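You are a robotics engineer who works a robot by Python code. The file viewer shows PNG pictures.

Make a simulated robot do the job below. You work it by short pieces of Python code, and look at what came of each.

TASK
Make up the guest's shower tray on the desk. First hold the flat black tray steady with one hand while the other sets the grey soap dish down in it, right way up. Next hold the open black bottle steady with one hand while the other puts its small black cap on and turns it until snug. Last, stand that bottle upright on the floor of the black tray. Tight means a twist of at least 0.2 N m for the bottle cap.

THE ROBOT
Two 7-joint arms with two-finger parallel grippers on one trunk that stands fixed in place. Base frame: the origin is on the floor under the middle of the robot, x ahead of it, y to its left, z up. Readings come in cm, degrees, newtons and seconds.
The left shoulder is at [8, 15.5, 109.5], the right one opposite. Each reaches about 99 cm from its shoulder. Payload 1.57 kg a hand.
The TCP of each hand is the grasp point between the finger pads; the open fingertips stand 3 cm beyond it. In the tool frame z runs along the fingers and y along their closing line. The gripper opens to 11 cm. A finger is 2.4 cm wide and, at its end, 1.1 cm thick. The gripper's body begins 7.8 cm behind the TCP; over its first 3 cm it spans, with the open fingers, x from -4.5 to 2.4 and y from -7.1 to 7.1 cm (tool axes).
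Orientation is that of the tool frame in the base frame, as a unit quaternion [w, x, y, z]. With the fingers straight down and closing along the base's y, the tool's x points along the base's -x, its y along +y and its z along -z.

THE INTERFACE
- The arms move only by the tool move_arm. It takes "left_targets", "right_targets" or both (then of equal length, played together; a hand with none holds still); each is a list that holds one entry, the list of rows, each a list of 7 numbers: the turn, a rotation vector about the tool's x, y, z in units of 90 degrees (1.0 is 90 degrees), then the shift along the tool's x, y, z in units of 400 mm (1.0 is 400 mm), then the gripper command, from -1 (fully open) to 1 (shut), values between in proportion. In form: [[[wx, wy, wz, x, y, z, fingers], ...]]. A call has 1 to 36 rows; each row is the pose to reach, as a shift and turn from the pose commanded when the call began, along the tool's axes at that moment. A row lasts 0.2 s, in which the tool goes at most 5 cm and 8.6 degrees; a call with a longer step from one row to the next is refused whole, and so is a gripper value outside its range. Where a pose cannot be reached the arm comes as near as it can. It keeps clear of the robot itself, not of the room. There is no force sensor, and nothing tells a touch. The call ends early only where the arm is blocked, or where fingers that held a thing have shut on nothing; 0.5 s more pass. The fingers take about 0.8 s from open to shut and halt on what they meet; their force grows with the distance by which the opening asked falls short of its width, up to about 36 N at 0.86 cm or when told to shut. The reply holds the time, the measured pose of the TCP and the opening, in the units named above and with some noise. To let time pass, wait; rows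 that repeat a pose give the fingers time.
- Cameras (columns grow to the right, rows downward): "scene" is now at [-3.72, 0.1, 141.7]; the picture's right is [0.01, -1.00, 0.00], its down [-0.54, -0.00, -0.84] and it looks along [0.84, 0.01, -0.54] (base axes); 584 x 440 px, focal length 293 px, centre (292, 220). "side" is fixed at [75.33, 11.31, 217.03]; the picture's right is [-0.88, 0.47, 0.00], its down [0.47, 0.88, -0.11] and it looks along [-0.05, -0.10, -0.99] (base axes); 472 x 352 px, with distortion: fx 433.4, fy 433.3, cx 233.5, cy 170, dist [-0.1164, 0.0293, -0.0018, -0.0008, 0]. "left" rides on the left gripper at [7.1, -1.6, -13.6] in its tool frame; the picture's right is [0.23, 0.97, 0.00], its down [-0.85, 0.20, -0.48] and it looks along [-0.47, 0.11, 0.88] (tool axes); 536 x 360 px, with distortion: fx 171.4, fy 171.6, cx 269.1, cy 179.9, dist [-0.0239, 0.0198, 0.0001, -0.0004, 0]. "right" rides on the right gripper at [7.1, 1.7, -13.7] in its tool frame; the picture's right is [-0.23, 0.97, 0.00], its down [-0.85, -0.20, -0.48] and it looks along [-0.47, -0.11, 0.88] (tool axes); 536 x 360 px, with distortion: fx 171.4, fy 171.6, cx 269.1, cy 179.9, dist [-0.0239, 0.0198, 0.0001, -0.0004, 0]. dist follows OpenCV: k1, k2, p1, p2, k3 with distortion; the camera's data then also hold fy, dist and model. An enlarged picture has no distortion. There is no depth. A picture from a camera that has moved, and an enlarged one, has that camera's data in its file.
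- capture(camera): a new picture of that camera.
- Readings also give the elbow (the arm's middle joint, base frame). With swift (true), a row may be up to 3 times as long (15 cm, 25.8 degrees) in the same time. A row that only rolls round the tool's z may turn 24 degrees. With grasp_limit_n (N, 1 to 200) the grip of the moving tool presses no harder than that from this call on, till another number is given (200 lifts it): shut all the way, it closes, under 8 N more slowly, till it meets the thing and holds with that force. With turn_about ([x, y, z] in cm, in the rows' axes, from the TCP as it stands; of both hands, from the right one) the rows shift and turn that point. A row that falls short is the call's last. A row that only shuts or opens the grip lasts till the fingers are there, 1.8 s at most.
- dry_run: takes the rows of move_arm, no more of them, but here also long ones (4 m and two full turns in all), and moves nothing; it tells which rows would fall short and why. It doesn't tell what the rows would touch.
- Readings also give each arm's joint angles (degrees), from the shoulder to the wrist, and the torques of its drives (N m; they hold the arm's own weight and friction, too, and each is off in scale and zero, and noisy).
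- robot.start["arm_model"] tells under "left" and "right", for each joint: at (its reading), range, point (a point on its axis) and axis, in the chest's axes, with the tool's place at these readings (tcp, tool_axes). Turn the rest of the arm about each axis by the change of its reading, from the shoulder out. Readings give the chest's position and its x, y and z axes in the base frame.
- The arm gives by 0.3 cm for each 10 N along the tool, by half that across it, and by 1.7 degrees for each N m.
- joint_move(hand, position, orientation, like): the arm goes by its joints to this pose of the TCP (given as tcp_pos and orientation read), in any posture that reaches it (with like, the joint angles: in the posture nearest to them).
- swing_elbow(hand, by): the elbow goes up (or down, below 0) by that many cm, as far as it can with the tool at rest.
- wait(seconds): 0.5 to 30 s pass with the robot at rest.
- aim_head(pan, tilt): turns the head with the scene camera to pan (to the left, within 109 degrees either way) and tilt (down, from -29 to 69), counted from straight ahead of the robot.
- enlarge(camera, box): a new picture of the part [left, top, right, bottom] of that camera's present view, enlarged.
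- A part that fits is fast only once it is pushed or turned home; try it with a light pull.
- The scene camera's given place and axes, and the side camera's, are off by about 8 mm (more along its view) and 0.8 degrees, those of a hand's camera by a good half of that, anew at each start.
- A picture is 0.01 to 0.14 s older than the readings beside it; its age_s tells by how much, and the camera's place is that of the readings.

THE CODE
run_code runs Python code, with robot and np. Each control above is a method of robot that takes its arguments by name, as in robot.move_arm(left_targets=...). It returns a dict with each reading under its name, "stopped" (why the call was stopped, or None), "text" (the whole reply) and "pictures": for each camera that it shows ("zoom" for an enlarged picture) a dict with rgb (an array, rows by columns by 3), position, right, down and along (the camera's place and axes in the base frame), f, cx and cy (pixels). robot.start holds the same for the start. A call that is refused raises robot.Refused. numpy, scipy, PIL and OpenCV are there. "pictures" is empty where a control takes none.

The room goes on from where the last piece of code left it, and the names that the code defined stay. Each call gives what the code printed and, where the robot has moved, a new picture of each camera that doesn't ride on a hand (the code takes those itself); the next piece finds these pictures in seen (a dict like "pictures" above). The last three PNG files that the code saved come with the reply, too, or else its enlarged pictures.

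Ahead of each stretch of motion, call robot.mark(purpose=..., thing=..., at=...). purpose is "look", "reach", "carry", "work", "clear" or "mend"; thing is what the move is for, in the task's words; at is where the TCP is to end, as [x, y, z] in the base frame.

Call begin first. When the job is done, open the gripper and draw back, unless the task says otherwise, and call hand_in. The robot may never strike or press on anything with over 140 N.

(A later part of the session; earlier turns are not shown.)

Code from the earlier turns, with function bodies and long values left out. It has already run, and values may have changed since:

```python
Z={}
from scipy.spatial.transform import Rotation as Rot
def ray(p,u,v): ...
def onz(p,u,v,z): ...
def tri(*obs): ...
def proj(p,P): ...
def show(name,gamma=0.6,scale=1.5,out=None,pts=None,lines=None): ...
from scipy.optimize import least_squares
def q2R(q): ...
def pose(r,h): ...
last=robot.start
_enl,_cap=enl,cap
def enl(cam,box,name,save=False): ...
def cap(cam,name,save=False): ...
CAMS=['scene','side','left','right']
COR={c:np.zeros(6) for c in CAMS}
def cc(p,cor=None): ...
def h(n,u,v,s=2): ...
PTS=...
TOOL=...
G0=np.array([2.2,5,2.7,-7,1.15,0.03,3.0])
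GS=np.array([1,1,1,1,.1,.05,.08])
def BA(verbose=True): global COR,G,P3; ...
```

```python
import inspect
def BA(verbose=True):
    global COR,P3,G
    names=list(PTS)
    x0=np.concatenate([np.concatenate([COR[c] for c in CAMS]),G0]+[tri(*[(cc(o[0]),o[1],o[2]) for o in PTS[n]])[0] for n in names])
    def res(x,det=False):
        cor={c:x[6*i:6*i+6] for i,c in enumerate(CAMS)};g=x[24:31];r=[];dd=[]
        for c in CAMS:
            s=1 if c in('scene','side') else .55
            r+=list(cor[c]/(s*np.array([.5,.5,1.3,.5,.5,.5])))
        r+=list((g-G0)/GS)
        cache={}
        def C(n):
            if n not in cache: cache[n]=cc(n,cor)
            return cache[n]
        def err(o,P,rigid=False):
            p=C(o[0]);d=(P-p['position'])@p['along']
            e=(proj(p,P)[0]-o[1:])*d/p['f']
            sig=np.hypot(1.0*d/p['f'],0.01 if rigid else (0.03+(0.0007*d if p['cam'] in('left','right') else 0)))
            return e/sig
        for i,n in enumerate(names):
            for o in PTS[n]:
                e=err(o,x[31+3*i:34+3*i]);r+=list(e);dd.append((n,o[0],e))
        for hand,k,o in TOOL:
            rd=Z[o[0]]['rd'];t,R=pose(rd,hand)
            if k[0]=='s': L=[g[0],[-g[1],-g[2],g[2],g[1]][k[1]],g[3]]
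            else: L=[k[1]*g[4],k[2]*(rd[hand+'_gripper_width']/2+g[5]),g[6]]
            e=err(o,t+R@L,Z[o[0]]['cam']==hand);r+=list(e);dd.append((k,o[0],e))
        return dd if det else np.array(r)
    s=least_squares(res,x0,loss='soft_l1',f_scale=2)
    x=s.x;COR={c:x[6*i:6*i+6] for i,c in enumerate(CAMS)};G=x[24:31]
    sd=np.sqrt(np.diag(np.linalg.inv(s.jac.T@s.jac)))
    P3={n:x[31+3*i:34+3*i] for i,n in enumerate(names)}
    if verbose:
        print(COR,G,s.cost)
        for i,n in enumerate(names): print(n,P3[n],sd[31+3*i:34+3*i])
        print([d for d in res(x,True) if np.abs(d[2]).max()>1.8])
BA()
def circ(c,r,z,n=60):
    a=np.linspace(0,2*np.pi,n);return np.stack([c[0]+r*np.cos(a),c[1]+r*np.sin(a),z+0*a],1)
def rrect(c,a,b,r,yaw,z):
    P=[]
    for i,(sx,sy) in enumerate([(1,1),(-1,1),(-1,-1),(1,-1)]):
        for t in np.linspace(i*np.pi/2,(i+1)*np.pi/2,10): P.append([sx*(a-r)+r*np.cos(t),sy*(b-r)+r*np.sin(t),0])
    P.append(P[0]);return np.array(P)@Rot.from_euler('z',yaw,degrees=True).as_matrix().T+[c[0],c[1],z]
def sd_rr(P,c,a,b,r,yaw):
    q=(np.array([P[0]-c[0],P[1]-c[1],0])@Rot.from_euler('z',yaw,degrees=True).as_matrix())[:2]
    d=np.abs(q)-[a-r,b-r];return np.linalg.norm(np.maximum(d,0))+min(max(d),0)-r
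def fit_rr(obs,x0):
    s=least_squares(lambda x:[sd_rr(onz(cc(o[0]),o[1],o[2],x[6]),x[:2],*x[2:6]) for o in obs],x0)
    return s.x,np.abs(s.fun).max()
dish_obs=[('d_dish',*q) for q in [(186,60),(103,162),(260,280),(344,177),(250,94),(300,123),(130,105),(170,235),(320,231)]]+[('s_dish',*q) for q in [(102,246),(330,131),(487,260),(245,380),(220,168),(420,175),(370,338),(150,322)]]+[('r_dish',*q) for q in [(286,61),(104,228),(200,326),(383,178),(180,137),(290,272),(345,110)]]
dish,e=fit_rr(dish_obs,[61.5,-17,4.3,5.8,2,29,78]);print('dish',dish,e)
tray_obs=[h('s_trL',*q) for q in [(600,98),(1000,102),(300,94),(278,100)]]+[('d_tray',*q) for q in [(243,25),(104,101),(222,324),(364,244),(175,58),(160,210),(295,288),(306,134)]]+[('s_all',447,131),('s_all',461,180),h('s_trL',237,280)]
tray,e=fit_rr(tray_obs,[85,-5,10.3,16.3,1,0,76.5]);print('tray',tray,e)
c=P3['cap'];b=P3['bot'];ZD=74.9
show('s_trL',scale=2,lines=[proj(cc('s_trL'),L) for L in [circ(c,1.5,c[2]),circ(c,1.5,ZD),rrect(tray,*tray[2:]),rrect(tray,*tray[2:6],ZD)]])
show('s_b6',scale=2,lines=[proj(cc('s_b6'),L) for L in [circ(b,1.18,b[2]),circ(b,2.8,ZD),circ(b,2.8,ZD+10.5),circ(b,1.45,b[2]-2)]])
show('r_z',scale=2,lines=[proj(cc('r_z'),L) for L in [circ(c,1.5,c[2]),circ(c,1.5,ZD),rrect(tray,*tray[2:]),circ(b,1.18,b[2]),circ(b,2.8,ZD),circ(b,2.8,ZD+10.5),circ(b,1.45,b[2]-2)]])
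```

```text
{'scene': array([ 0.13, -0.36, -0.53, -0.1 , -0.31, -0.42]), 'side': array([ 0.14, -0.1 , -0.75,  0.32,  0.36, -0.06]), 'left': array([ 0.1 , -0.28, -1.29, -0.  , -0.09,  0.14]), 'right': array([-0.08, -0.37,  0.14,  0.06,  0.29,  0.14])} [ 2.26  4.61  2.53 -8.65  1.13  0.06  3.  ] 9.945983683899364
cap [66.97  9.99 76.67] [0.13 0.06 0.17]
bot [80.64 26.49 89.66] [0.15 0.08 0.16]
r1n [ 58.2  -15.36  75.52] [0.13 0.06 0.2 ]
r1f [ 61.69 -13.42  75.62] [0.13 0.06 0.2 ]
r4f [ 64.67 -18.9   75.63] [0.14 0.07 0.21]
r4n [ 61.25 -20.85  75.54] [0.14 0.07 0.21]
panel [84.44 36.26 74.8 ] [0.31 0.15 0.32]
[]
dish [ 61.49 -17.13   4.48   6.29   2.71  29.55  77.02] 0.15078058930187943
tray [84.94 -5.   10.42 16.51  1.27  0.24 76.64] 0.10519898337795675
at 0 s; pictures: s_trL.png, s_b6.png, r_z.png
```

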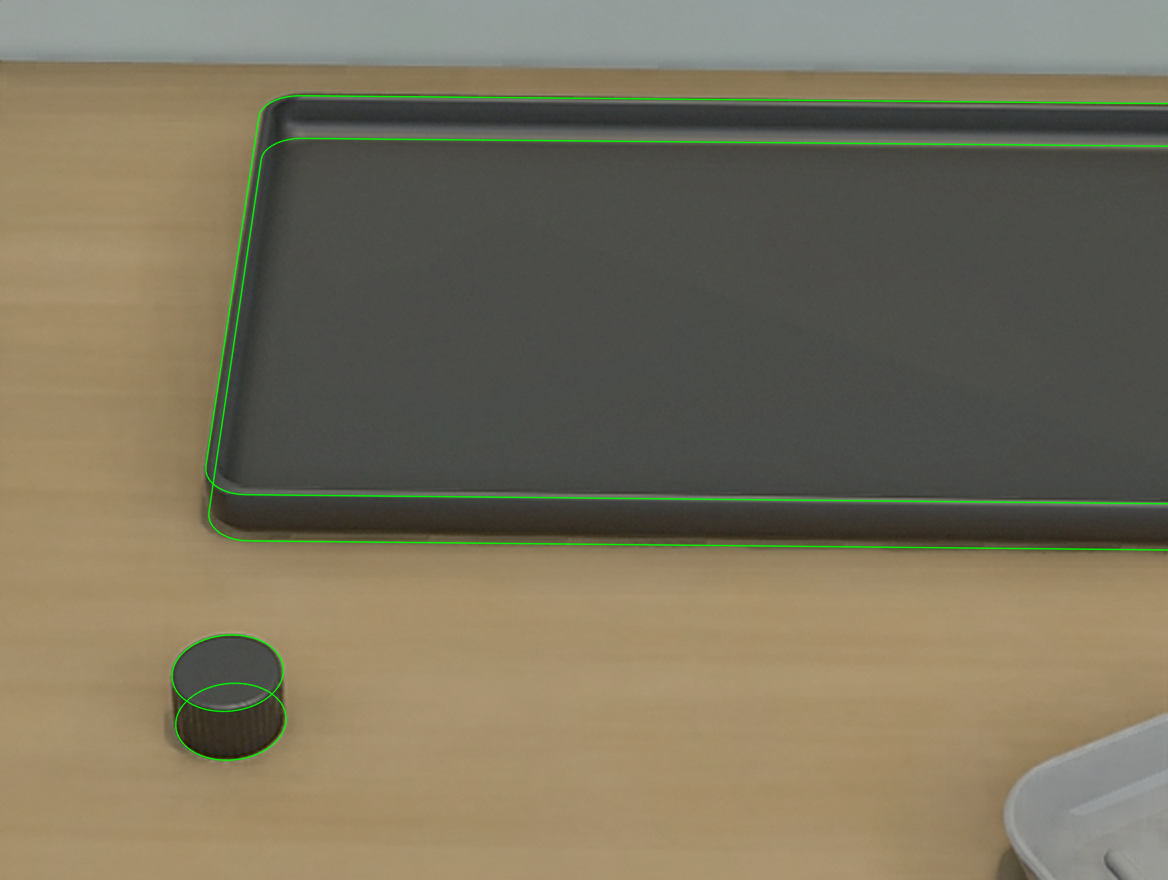

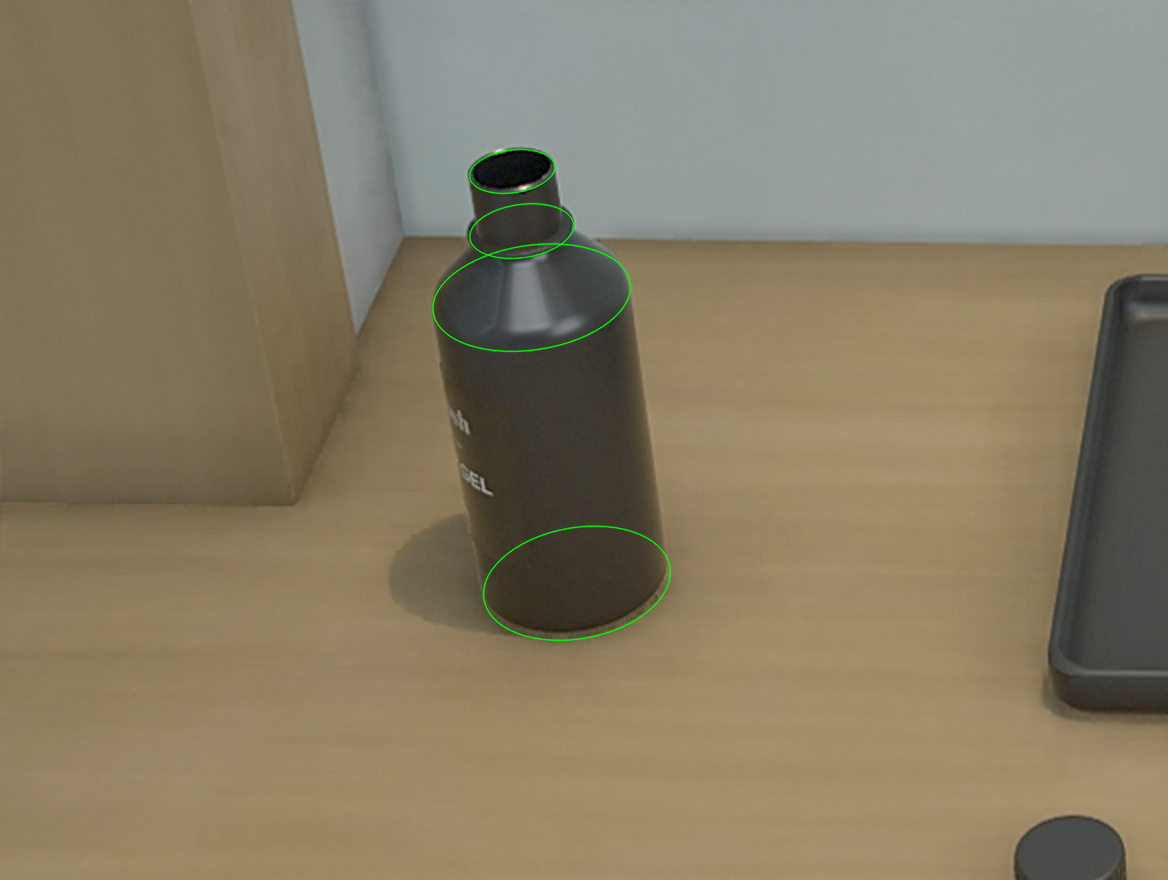

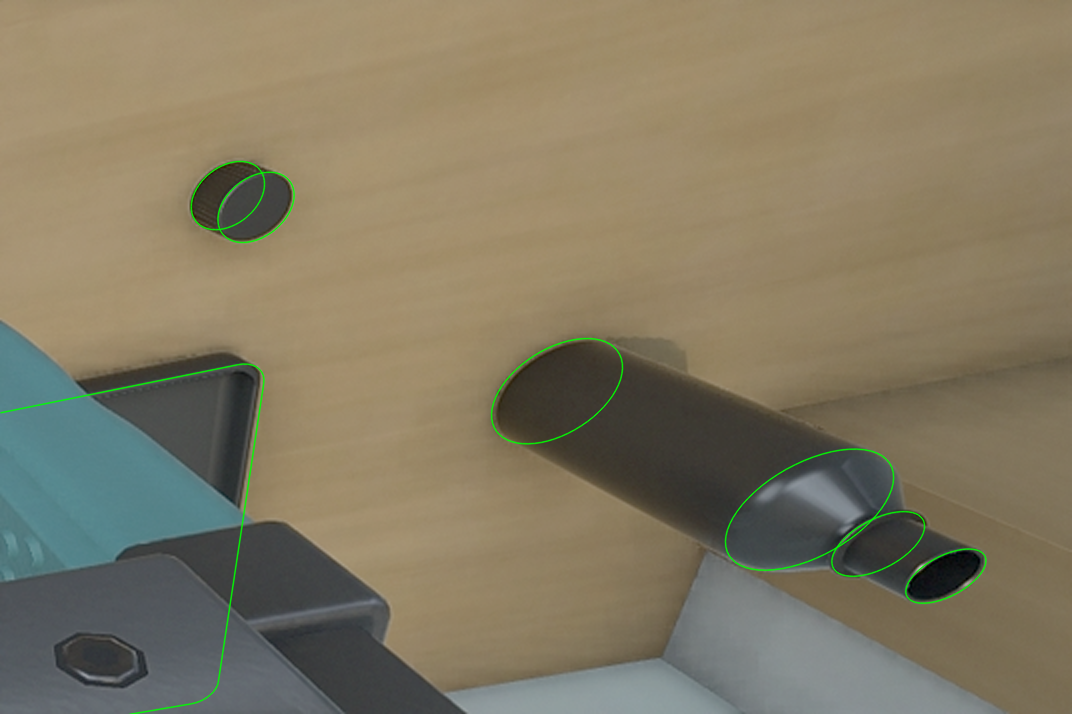

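```python
from scipy.spatial.transform import Slerp
from scipy.interpolate import BSpline
RD=np.diag([-1.,1,-1])
def ori(yaw,tilt=0): return Rot.from_euler('z',yaw,degrees=True).as_matrix()@Rot.from_euler('y',-tilt,degrees=True).as_matrix()@RD
CMD={hd:dict(p=pose(last,hd)[0],R=RD.copy(),w=11.0,yt=np.array([0.,0.])) for hd in('left','right')}
def gcmd(w): return float(np.clip(1-2*w/11,-1,1))
def path(hd,ctrl,vmax=4.2,wmax=7.8,nmin=3):
    """ctrl: list of (x,y,z,yaw,tilt,width) B-spline control points after the present pose"""
    c=CMD[hd];C=np.array([list(c['p'])+list(c['yt'])+[c['w']]]+[list(q) for q in ctrl],float)
    n=len(C);k=min(2,n-1)
    t=np.r_[[0]*k,np.linspace(0,1,n-k+1),[1]*k]
    u=np.linspace(0,1,600);S=BSpline(t,C,k)(u)
    d=np.diff(S,axis=0)
    ds=np.maximum(np.linalg.norm(d[:,:3],axis=1)/vmax,np.linalg.norm(d[:,3:5],axis=1)/wmax)+1e-9
    s=np.r_[0,np.cumsum(ds)];L=s[-1]
    N=nmin
    while True:
        i=np.arange(N)+.5;v=np.minimum(1,np.minimum(i/2.5,(N-i)/3.0))
        if v.sum()>=L: break
        N+=1
    q=np.cumsum(v)/v.sum()*L
    return np.stack([np.interp(q,s,S[:,j]) for j in range(6)],1)
def rows(hd,W):
    c=CMD[hd];out=[];prev=np.zeros(3)
    for q in W:
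        rv=Rot.from_matrix(c['R'].T@ori(q[3],q[4])).as_rotvec();a=np.linalg.norm(rv)
        if a>1e-6:
            rv=min([rv/a*(a+2*np.pi*m) for m in(-2,-1,0,1)],key=lambda z:np.linalg.norm(z-prev))
        prev=rv
        out.append([float(z) for z in list(rv/(np.pi/2))+list(c['R'].T@(np.array(q[:3])-c['p'])/40)+[gcmd(q[5])]])
    return out
def rep(r,hd):
    p,R=pose(r,hd)
    print(hd,'t',r['clock'],'pos',p,'err',p-CMD[hd]['p'],'rot err',np.degrees(Rot.from_matrix(R@CMD[hd]['R'].T).as_rotvec()),'w',r[hd+'_gripper_width'],'\n  q',r[hd+'_joint angles'],'tau',r[hd+'_joint torques'],'elbow',r[hd+'_elbow'],'stopped',r['stopped'])
def dry(hd,W):
    r=robot.dry_run(**{hd+'_targets':[rows(hd,W)]});print(len(W),r['text']);return r
def go(hd,W,quiet=False,**kw):
    global last
    W=np.array(W,float)
    r=robot.move_arm(**{hd+'_targets':[rows(hd,W)]},**kw);last=r
    q=W[-1];CMD[hd]=dict(p=q[:3].copy(),R=ori(q[3],q[4]),w=q[5],yt=q[3:5].copy())
    if not quiet: rep(r,hd)
    if r['stopped']: print(r['text'])
    return r
def here(hd,w=None):
    c=CMD[hd];return list(c['p'])+list(c['yt'])+[c['w'] if w is None else w]
WL=path('left',[(78,11.3,95,0,10,3.5),(80.3,11.3,82.5,0,10,3.5)])
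dry('left',WL)
zd=ori(-60.5,18)[:,2];pd=np.array([dish[0],dish[1],77.1])-1.8*zd;print(pd)
WR=path('right',[(pd[0],pd[1],93,-60.5,18,11),(pd[0],pd[1],84,-60.5,18,11)])
dry('right',WR)
dry('right',list(WR)+[(*pd,-60.5,18,11),(72,-15,85,-30,18,11),(84.4,-12,79.2,0,18,11)])
show('s_dish',scale=2,lines=[proj(cc('s_dish'),rrect(dish,*dish[2:]))])
show('r_dish',scale=2,lines=[proj(cc('r_dish'),rrect(dish,*dish[2:]))])
```

```text
13 every row is in reach
[ 61.21 -16.64  78.81]
12 every row is in reach
15 every row is in reach
at 0 s; pictures: scene, side, s_dish.png, r_dish.png
```

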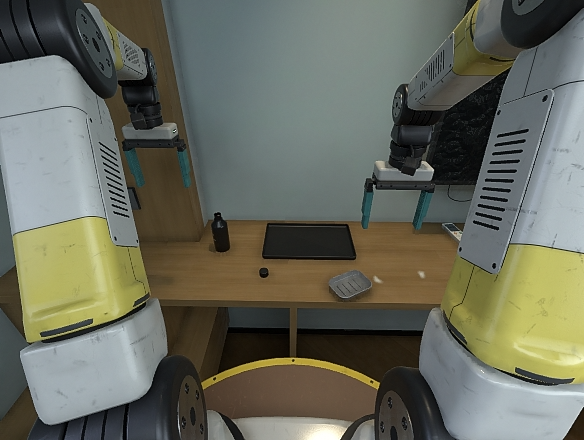

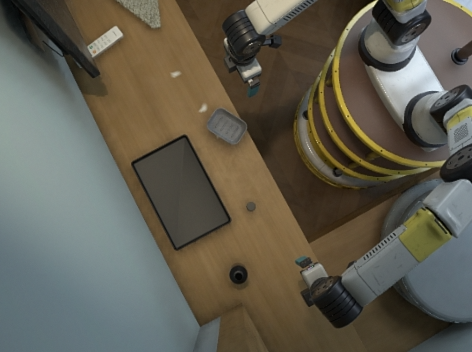

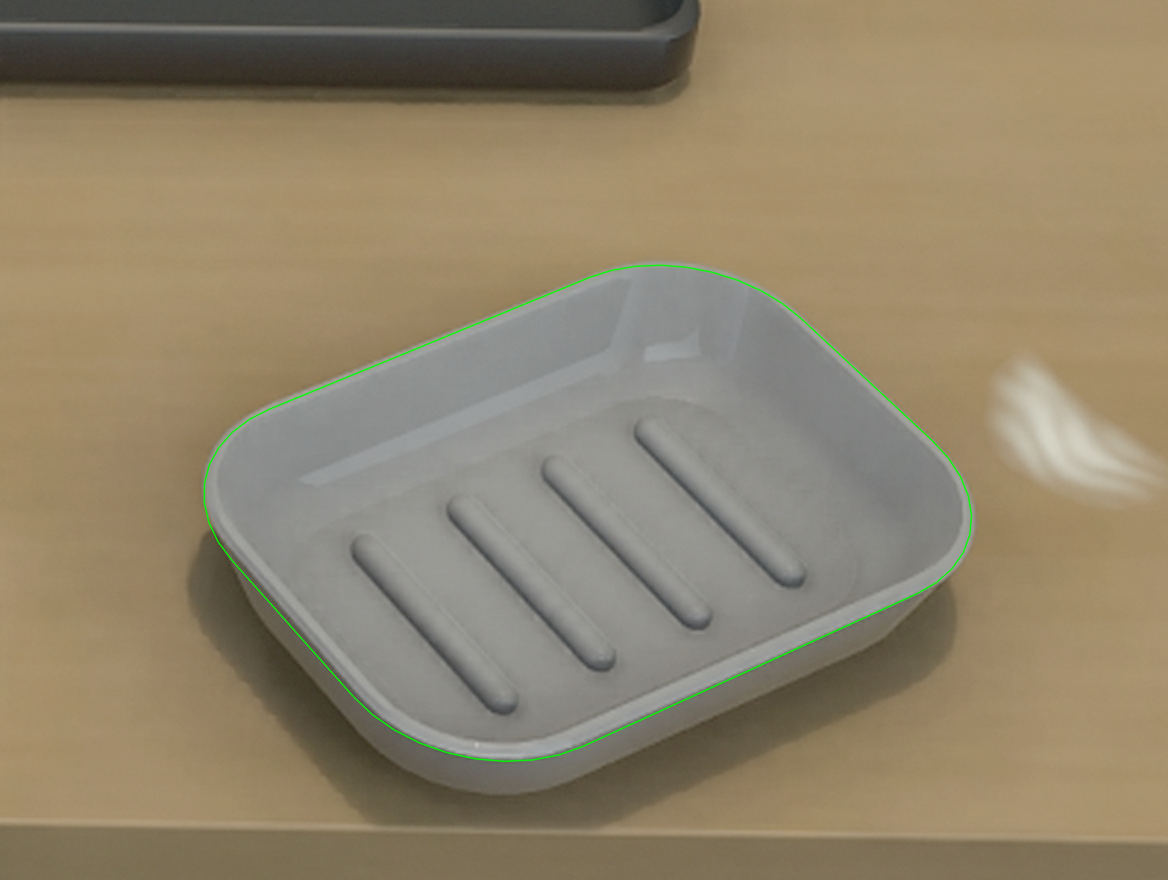

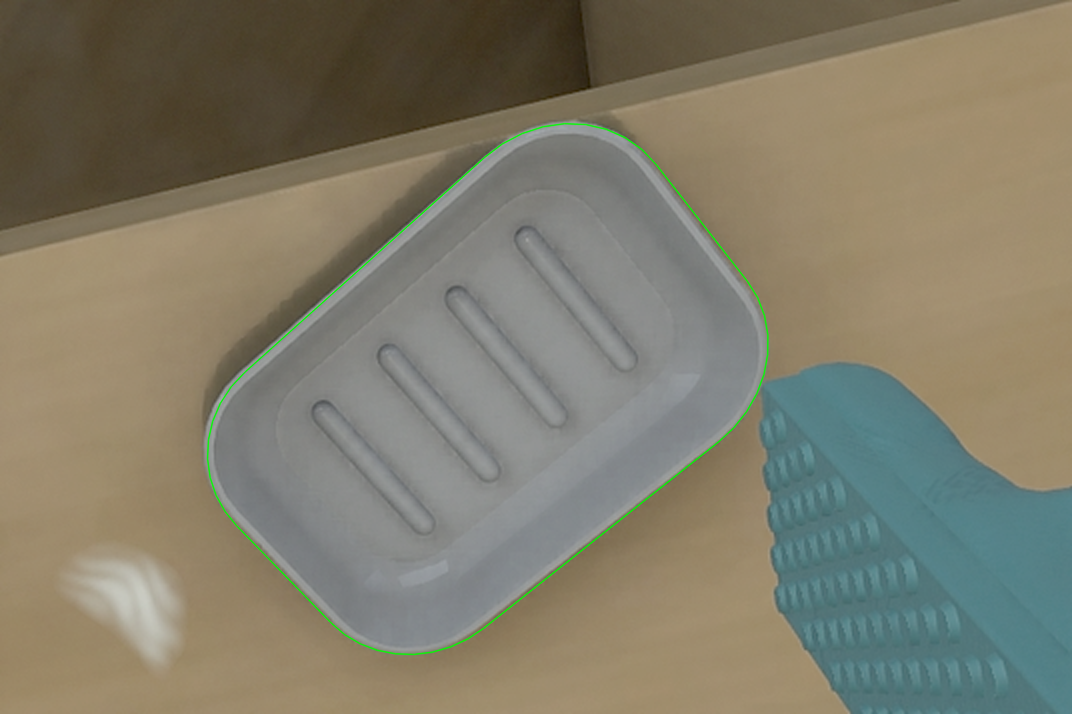

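```python
robot.mark(purpose='reach',thing='flat black tray',at=[80.3,11.3,78.8])
go('left',WL)
cap('left','l1');
enl('left',[170,0,380,220],'l1z')
L=[circ(c,1.5,c[2]),circ(c,1.5,ZD),rrect(tray,*tray[2:])]
show('l1z',scale=2,lines=[proj(cc('l1z'),x) for x in L]);show('l1',scale=2)
u=proj(cc(seen['scene']|{'cam':'scene'}),CMD['left']['p'])[0]
enl('scene',[u[0]-48,u[1]-42,u[0]+49,u[1]+31],'s1');show('s1',scale=2)
```

```text
left t 3.6 pos [80.21 11.14 82.62] err [-0.09 -0.16  0.12] rot err [-0.01  0.13  0.11] w 3.61 
  q [-4.1, 64.3, -1.8, 60.8, -11.2, 45.8, 10.0] tau [-5.55, -29.08, 0.55, -8.48, -0.19, -0.51, -0.22] elbow [45.11, 15.26, 123.2] stopped None
at 4 s; pictures: scene, side, l1z.png, l1.png, s1.png
```

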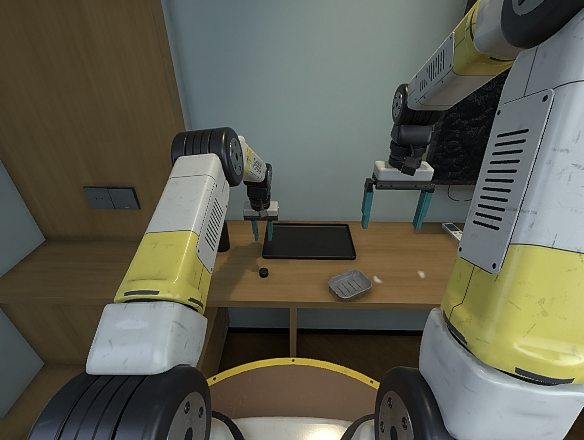

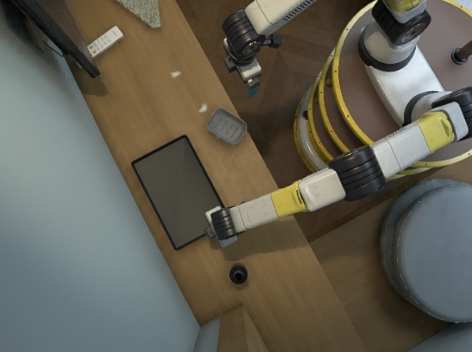

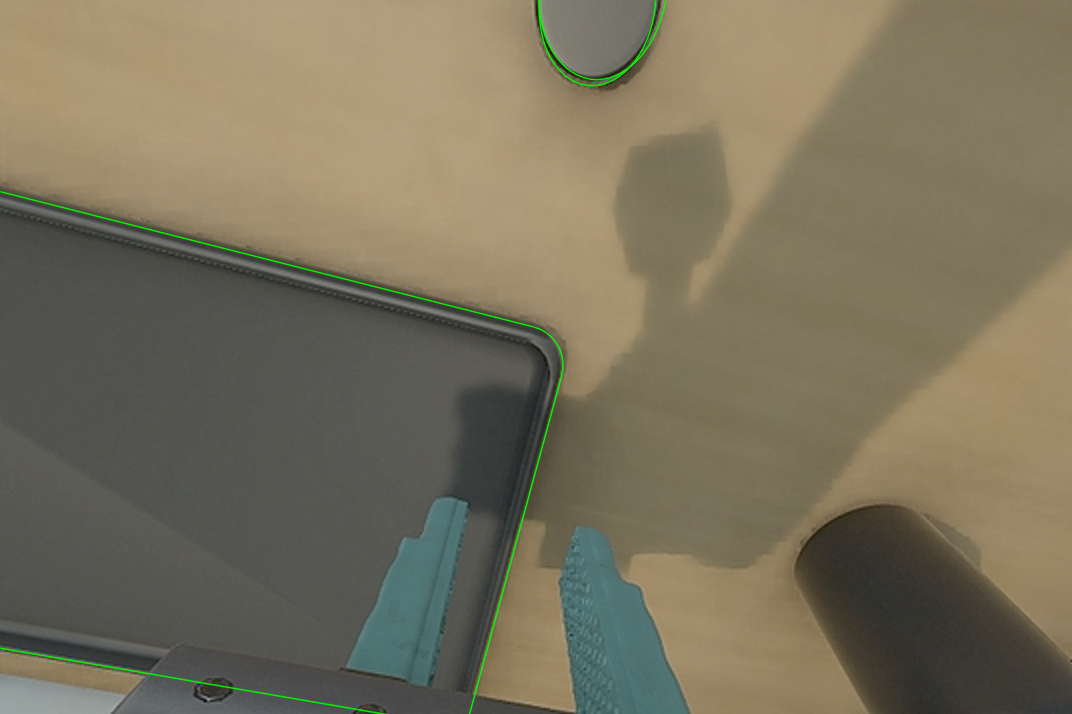

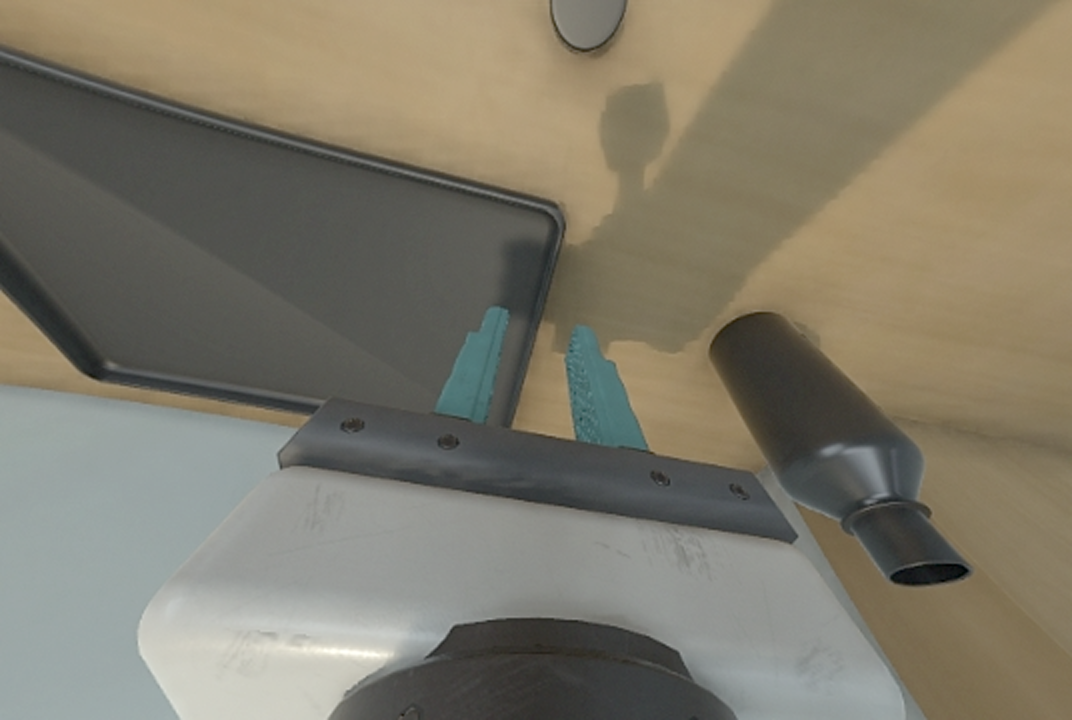

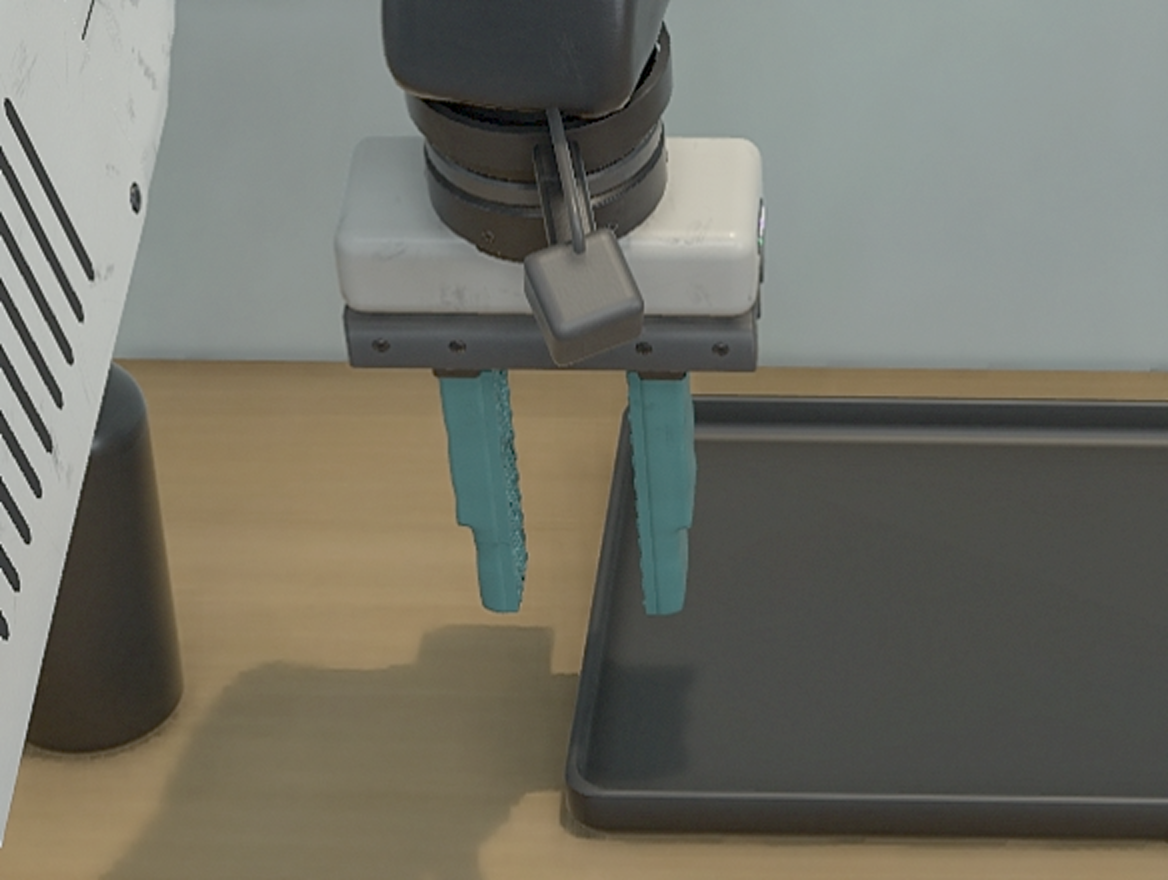

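```python
for i,o in enumerate([h('s1',721,349.5),h('s1',644,348.5),h('s1',457,346.5),h('s1',380,345.5)]): TOOL.append(('left',('s',i),o))
TOOL+=[('left',('f',1,1),h('s1',518,612)),('left',('f',1,-1),h('s1',645,613)),('left',('f',1,-1),h('l1z',467,502)),('left',('f',1,1),h('l1z',577,527))]
PTS['bot'].append(h('l1',930.5,573))
BA()
print(onz(cc('l1z'),546,440,76.55),onz(cc('l1z'),535,437,76.6),onz(cc('s1'),578,690,76.55),onz(cc('s1'),590,690,76.6))
print(onz(cc('l1z'),300,271,76.6),onz(cc('s1'),900,793,76.6),onz(cc('s1'),900,833,75.0))
```

```text
{'scene': array([-0.03, -0.1 , -0.54,  0.12, -0.18, -0.43]), 'side': array([ 0.18, -0.12, -0.59,  0.34,  0.36, -0.08]), 'left': array([ 0.14, -0.31, -1.31, -0.05, -0.27,  0.17]), 'right': array([-0.09, -0.4 ,  0.12, -0.03,  0.34,  0.14])} [ 2.29  4.61  2.53 -8.66  1.13  0.07  2.99] 13.211597842483943
cap [66.94  9.92 76.85] [0.09 0.05 0.13]
bot [80.53 26.38 89.85] [0.08 0.07 0.1 ]
r1n [ 58.18 -15.37  75.68] [0.11 0.05 0.16]
r1f [ 61.66 -13.44  75.8 ] [0.11 0.05 0.16]
r4f [ 64.63 -18.91  75.82] [0.13 0.05 0.17]
r4n [ 61.22 -20.86  75.71] [0.13 0.06 0.17]
panel [84.38 36.08 75.05] [0.27 0.12 0.25]
[]
[100.24  56.46  76.55] [99.87 54.31 76.6 ] [53.47 -4.87 76.55] [53.43 -5.43 76.6 ]
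[81.83 14.84 76.6 ] [ 47.79 -19.    76.6 ] [ 46.9  -19.05  75.  ]
at 4 s; pictures: none, as the robot has not moved
```

```python
def oz(n,u,v,z,s=2):
    o=h(n,u,v,s);return onz(cc(n),o[1],o[2],z)
for z in (76.6,76.8):
    print(oz('l1z',546,440,z),oz('l1z',535,437,z),oz('s1',578,690,z),oz('s1',590,690,z))
    print(oz('l1z',300,274,z),oz('s1',900,793,z),oz('s1',900,833,z-1.55))
tray,e=fit_rr(tray_obs+[h('l1z',546,440),h('l1z',300,267),h('l1z',60,207)],tray);print(tray,e)
dish,e=fit_rr(dish_obs,dish);print(dish,e)
```

```text
[78.07 11.55 76.6 ] [78.05 11.14 76.6 ] [79.59 11.41 76.6 ] [79.6  11.05 76.6 ]
[74.66  2.85 76.6 ] [74.97  1.66 76.6 ] [75.03  1.66 75.05]
[77.98 11.53 76.8 ] [77.97 11.12 76.8 ] [79.34 11.38 76.8 ] [79.34 11.02 76.8 ]
[74.61  2.92 76.8 ] [74.73  1.65 76.8 ] [74.8   1.65 75.25]
[84.84 -5.03 10.4  16.49  1.32  0.24 76.96] 0.17085272676995156
[ 61.46 -17.14   4.47   6.28   2.71  29.7   77.19] 0.1538214360397676
at 4 s; pictures: none, as the robot has not moved
```

```python
ZD=75.15
robot.mark(purpose='reach',thing='flat black tray',at=[80.3,11.3,79.0])
W=path('left',[(80.3,11.38,78.92,0,10,3.5)],vmax=2)
W=list(W)+[list(W[-1][:5])+[0]]
go('left',W,grasp_limit_n=15)
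def sz(name,P,w=97):
    u=proj(cc(robot.capture(camera='scene')['pictures']['scene']|{'cam':'scene'}),P)[0]
    return enl('scene',[u[0]-w/2,u[1]-w*.377,u[0]+w/2,u[1]+w*.377],name)
sz('s2',[80,6,78]);show('s2',scale=2,lines=[proj(cc('s2'),rrect(tray,*tray[2:]))])
enl('left',[200,90,340,200],'l2z');show('l2z',scale=2)
```

```text
left t 6.8 pos [80.06 11.35 79.08] err [-0.24 -0.03  0.16] rot err [-0.01  0.13  0.11] w 0.38 
  q [-3.6, 67.8, -2.1, 59.9, -11.4, 43.1, 10.0] tau [-6.49, -30.83, 0.6, -8.39, -0.06, -0.74, -0.13] elbow [45.78, 15.28, 120.96] stopped None
at 7 s; pictures: scene, side, s2.png, l2z.png
```

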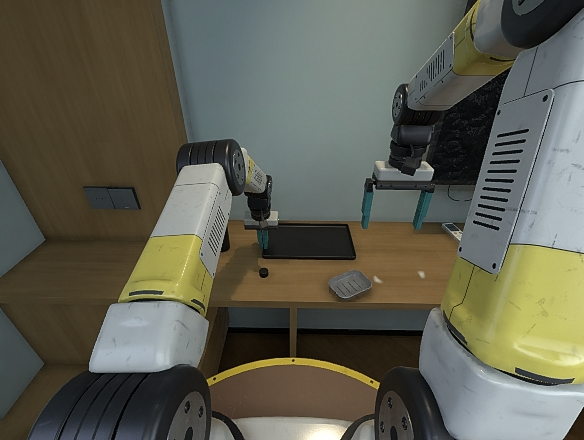

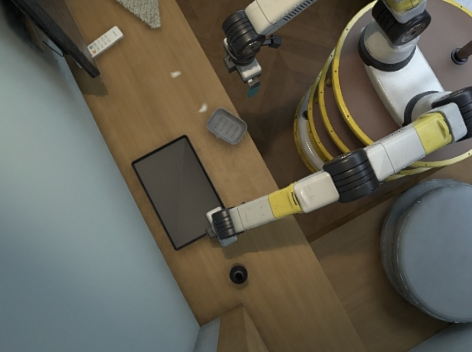

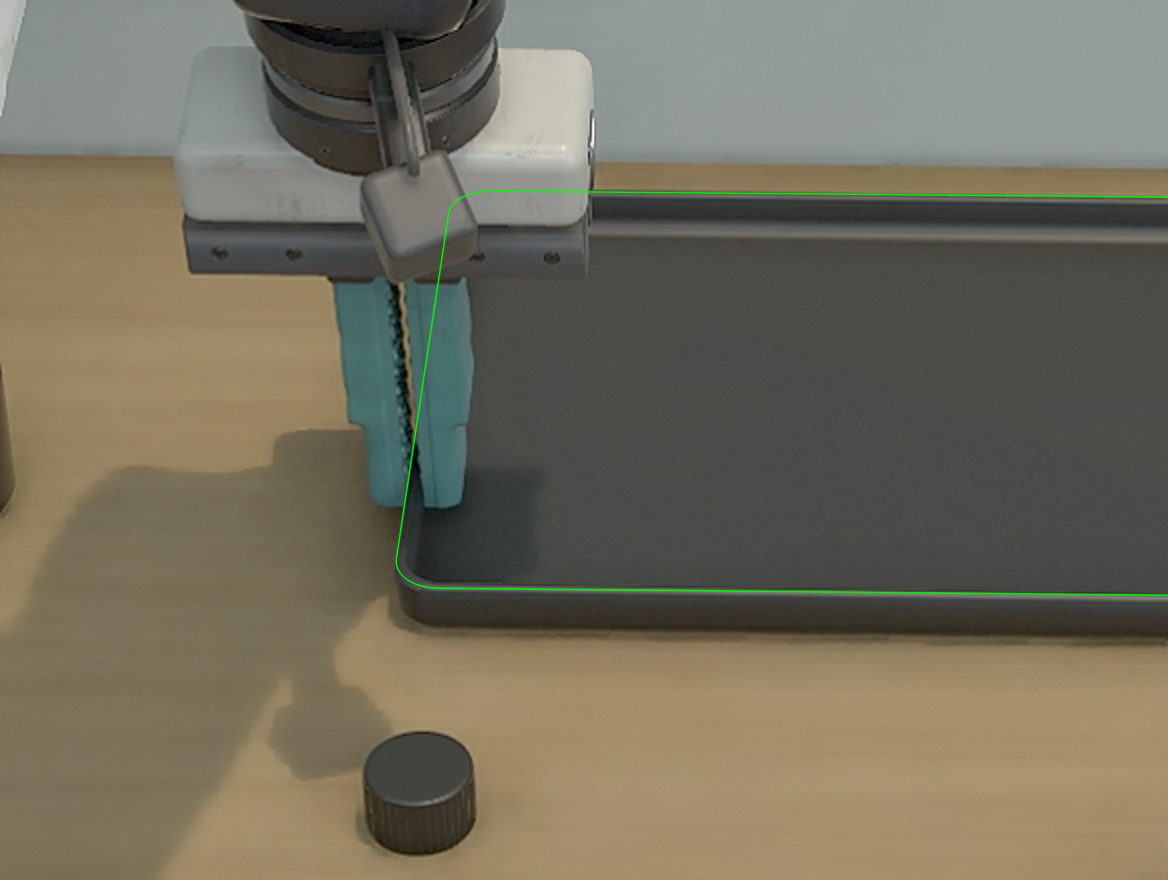

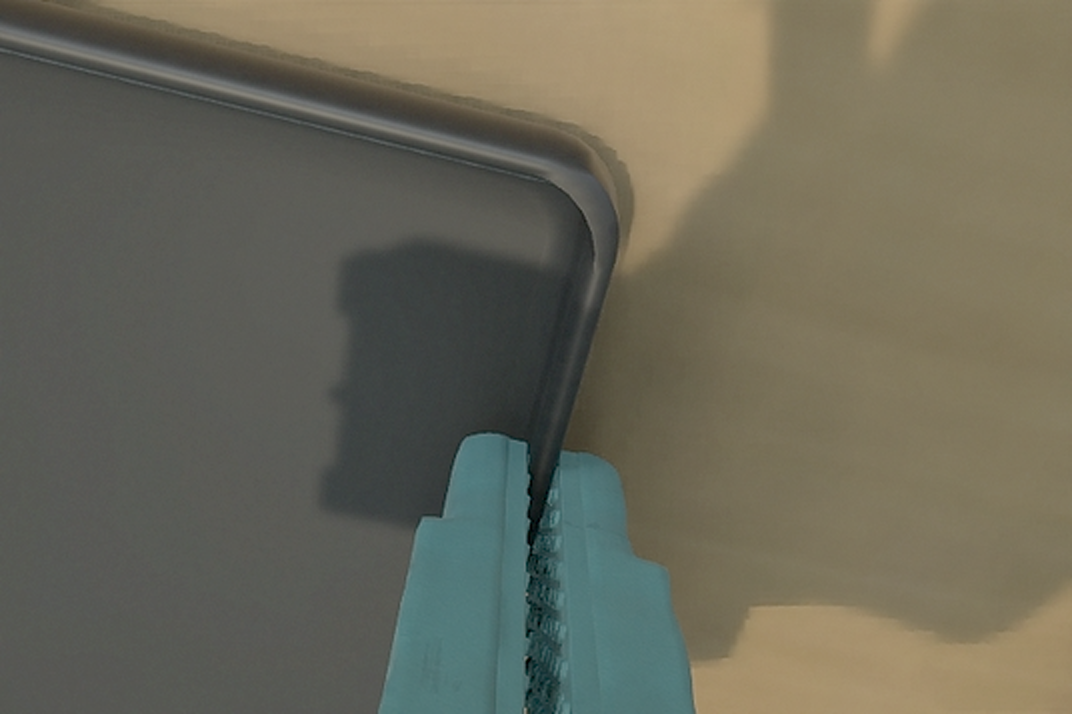

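```python
yw=dish[5]-90
zd=ori(yw,18)[:,2];pd=np.array([dish[0],dish[1],77.25])-1.8*zd;print(pd)
WR=path('right',[(pd[0],pd[1],95,yw,18,11),(pd[0],pd[1],84,yw,18,11),(*pd,yw,18,11)])
print(WR)
robot.mark(purpose='reach',thing='grey soap dish',at=[float(x) for x in pd])
go('right',WR)
enl('right',[150,80,390,240],'r3z');show('r3z',scale=2,lines=[proj(cc('r3z'),rrect(dish,*dish[2:]))])
sz('s3',pd+[0,0,3]);show('s3',scale=2)
```

```text
[ 61.19 -16.66  78.96]
[[ 53.98 -22.38 106.19  -1.43   0.43  11.  ]
 [ 54.5  -21.96 105.36  -5.74   1.71  11.  ]
 [ 55.38 -21.26 103.94 -12.91   3.85  11.  ]
 [ 56.26 -20.57 102.46 -20.08   5.99  11.  ]
 [ 57.14 -19.87 100.91 -27.25   8.14  11.  ]
 [ 58.02 -19.17  99.26 -34.43  10.28  11.  ]
 [ 58.9  -18.47  97.47 -41.6   12.42  11.  ]
 [ 59.78 -17.78  95.45 -48.77  14.56  11.  ]
 [ 60.65 -17.08  92.89 -55.94  16.7   11.  ]
 [ 61.19 -16.66  89.04 -60.3   18.    11.  ]
 [ 61.19 -16.66  85.01 -60.3   18.    11.  ]
 [ 61.19 -16.66  81.65 -60.3   18.    11.  ]
 [ 61.19 -16.66  79.63 -60.3   18.    11.  ]
 [ 61.19 -16.66  78.96 -60.3   18.    11.  ]]
right t 10.6 pos [ 61.1  -16.55  79.1 ] err [-0.09  0.11  0.14] rot err [-0.15 -0.12  0.16] w 10.99 
  q [-25.5, 53.0, -26.8, 108.2, -16.4, 17.2, 84.4] tau [-4.65, -20.02, -2.88, -5.16, -0.3, -0.11, 0.04] elbow [38.83, -6.29, 132.01] stopped None
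at 11 s; pictures: scene, side, r3z.png, s3.png
```

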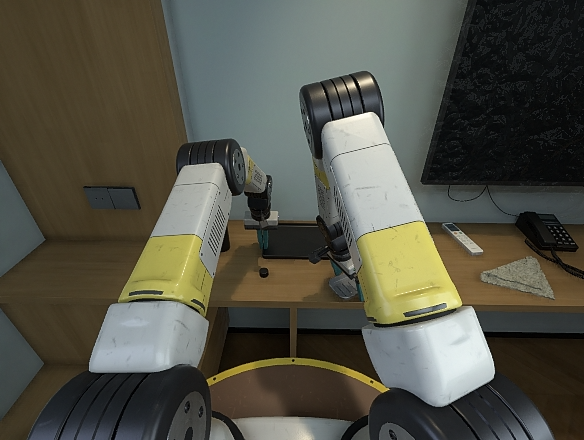

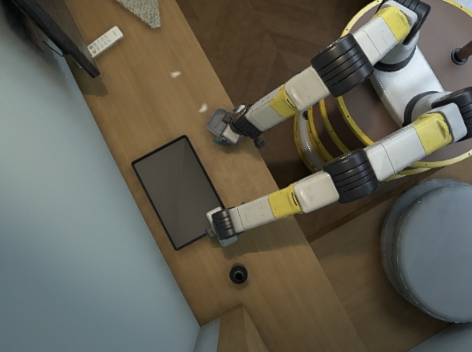

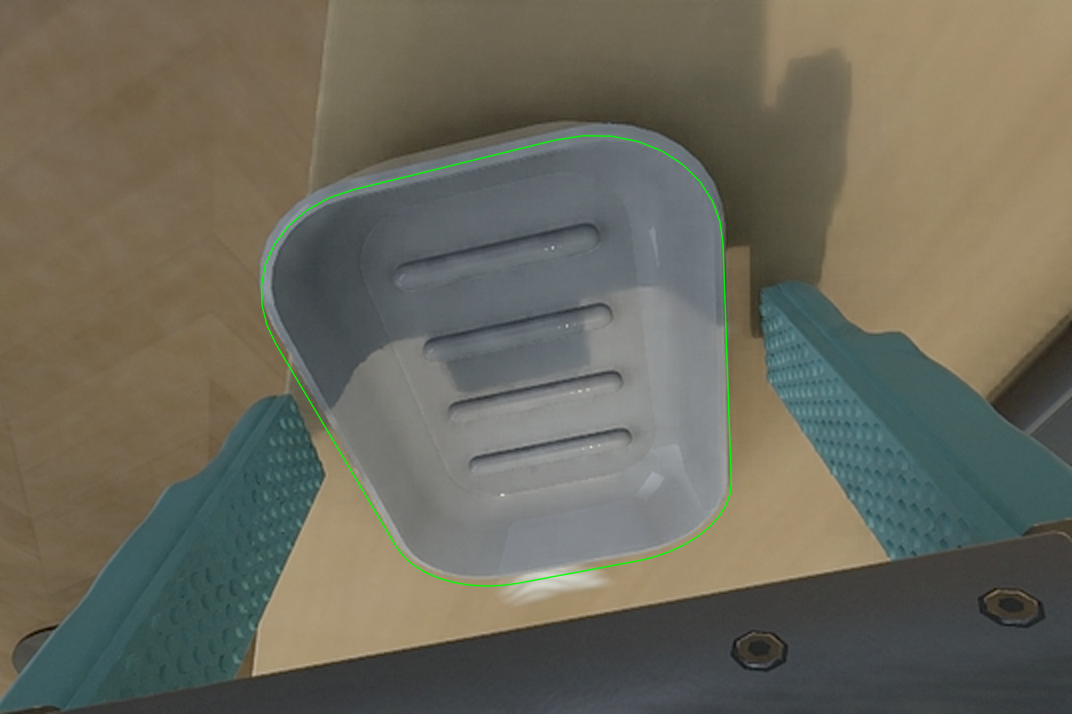

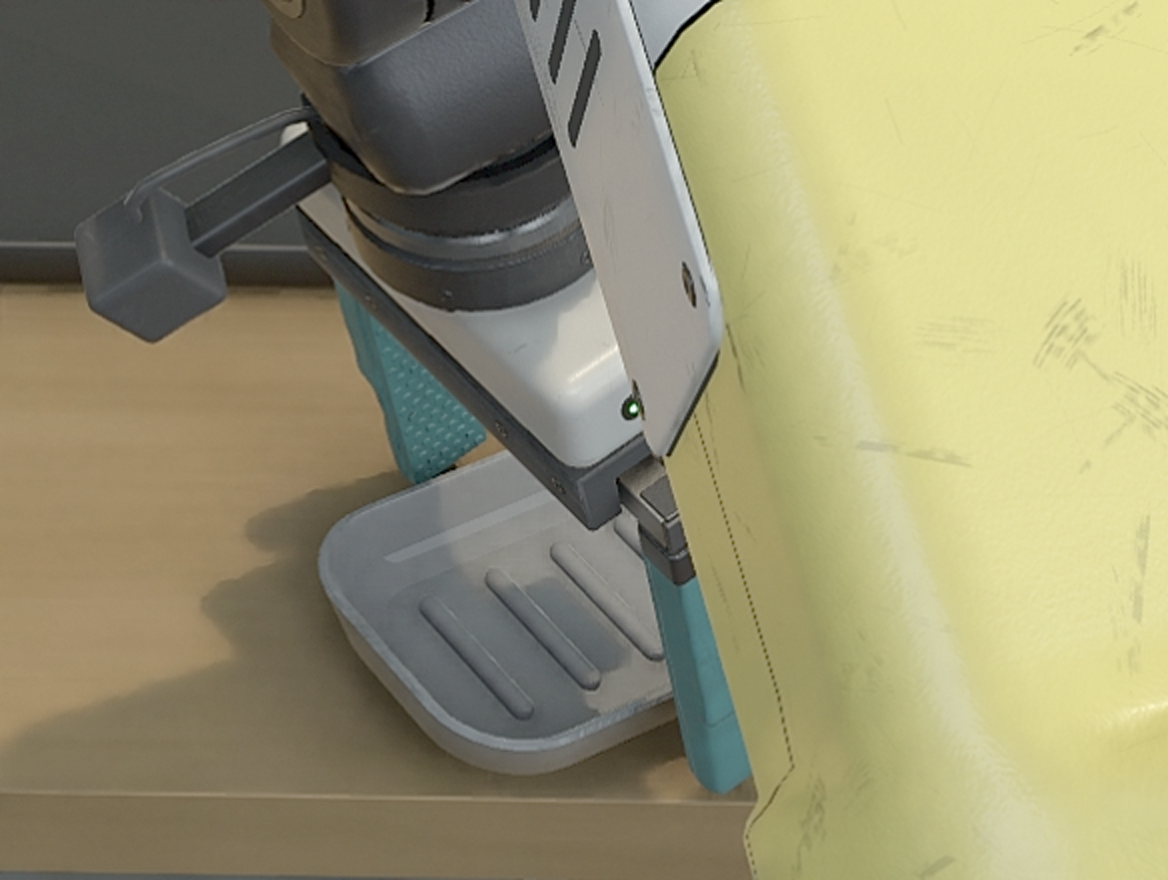

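```python
go('right',[here('right',0)],grasp_limit_n=15)
WC=path('right',[(pd[0],pd[1],85,yw,18,0),(72,-14.5,85.5,-30,18,0),(84.4,-12.5,85,0,18,0),(84.4,-12.5,79.9,0,18,0)])
print(WC)
dry('right',WC)
enl('right',[150,80,390,240],'r4z');show('r4z',scale=2,lines=[proj(cc('r4z'),rrect(dish,*dish[2:]))])
```

```text
right t 12.4 pos [ 61.14 -16.57  79.09] err [-0.05  0.09  0.13] rot err [-0.15  0.25 -0.15] w 8.93 
  q [-25.4, 53.1, -26.7, 107.8, -16.1, 17.9, 84.4] tau [-4.43, -20.39, -2.59, -5.45, -0.32, -0.06, -0.06] elbow [38.89, -6.28, 132.11] stopped None
[[ 61.21 -16.65  79.77 -60.22  18.     0.  ]
 [ 61.7  -16.55  82.14 -58.85  18.     0.  ]
 [ 64.12 -16.07  84.72 -52.08  18.     0.  ]
 [ 66.8  -15.54  85.26 -44.56  18.     0.  ]
 [ 69.55 -15.01  85.35 -37.04  18.     0.  ]
 [ 72.4  -14.48  85.37 -29.53  18.     0.  ]
 [ 75.35 -13.97  85.34 -22.01  18.     0.  ]
 [ 78.41 -13.47  85.24 -14.49  18.     0.  ]
 [ 81.52 -12.96  84.6   -6.97  18.     0.  ]
 [ 83.85 -12.59  82.51  -1.34  18.     0.  ]
 [ 84.37 -12.5   80.57  -0.07  18.     0.  ]
 [ 84.4  -12.5   79.9    0.    18.     0.  ]]
12 every row is in reach
at 12 s; pictures: scene, side, r4z.png
```

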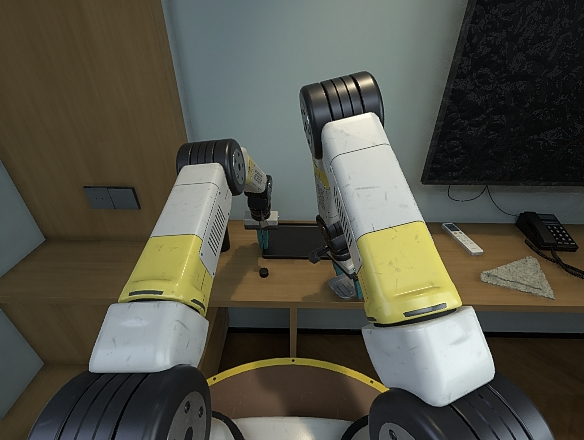

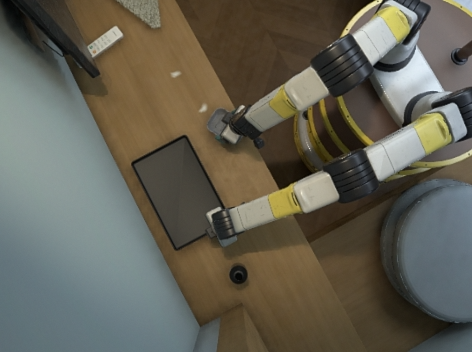

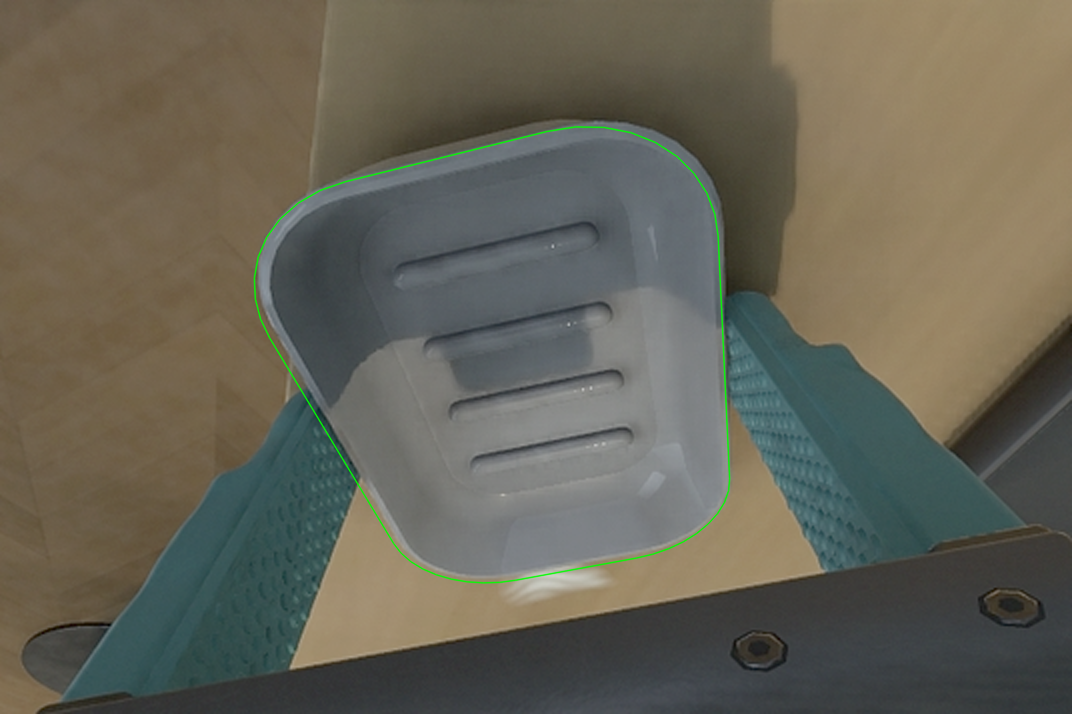

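```python
WC=path('right',[(pd[0],pd[1],85,yw,18,0),(72,-14.5,85.5,-30,18,0),(84.4,-12.5,85,0,18,0),(84.4,-12.5,79.7,0,18,0)])
WC=list(WC)+[(84.4,-12.5,79.4,0,18,0),(84.4,-12.5,79.26,0,18,0)]
robot.mark(purpose='carry',thing='grey soap dish',at=[84.4,-12.5,79.3])
go('right',WC)
enl('right',[150,80,390,240],'r5z');show('r5z',scale=2)
enl('left',[0,20,200,200],'l5z');show('l5z',scale=2)
sz('s5',[84,-10,78]);show('s5',scale=2)
```

```text
right t 14.7 pos [ 75.53 -13.91  85.46] err [-8.87 -1.41  6.2 ] rot err [  0.21   0.2  -21.21] w 7.4 
  q [-6.8, 52.2, -4.8, 83.9, -25.7, 30.1, 45.0] tau [-4.25, -22.77, 1.24, -8.25, -0.22, -0.22, -0.03] elbow [41.45, -15.28, 130.77] stopped stopped in row 8 (right hand): the held thing left the tool; the commanded pose is now the measured one
clock: 14.7
left_tcp_pos: [80.08, 11.32, 79.09]
left_orientation: [0.086, -0.001, 0.996, 0.0]
left_gripper_width: 0.38
left_joint angles: [-3.7, 67.7, -2.1, 60.1, -11.4, 43.0, 10.0]
left_joint torques: [-5.53, -30.79, 0.33, -8.33, -0.17, -0.8, -0.14]
left_elbow: [45.75, 15.06, 121.2]
right_tcp_pos: [75.53, -13.91, 85.46]
right_orientation: [0.152, 0.182, 0.971, -0.027]
right_gripper_width: 7.4
right_joint angles: [-6.8, 52.2, -4.8, 83.9, -25.7, 30.1, 45.0]
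right_joint torques: [-4.25, -22.77, 1.24, -8.25, -0.22, -0.22, -0.03]
right_elbow: [41.45, -15.28, 130.77]
right joints allow a turn about the tool's z of: [180.0, -240.0]
chest position: [8.51, -0.09, 109.49]
chest axes: [[1.0, -0.0001, -0.0045], [0.0001, 1.0, 0.0], [0.0045, 0.0, 1.0]]
head pan, tilt: [0.4, 32.6]
stopped in row 8 (right hand): the held thing left the tool; the commanded pose is now the measured one
at 16 s; pictures: scene, side, r5z.png, l5z.png, s5.png
```

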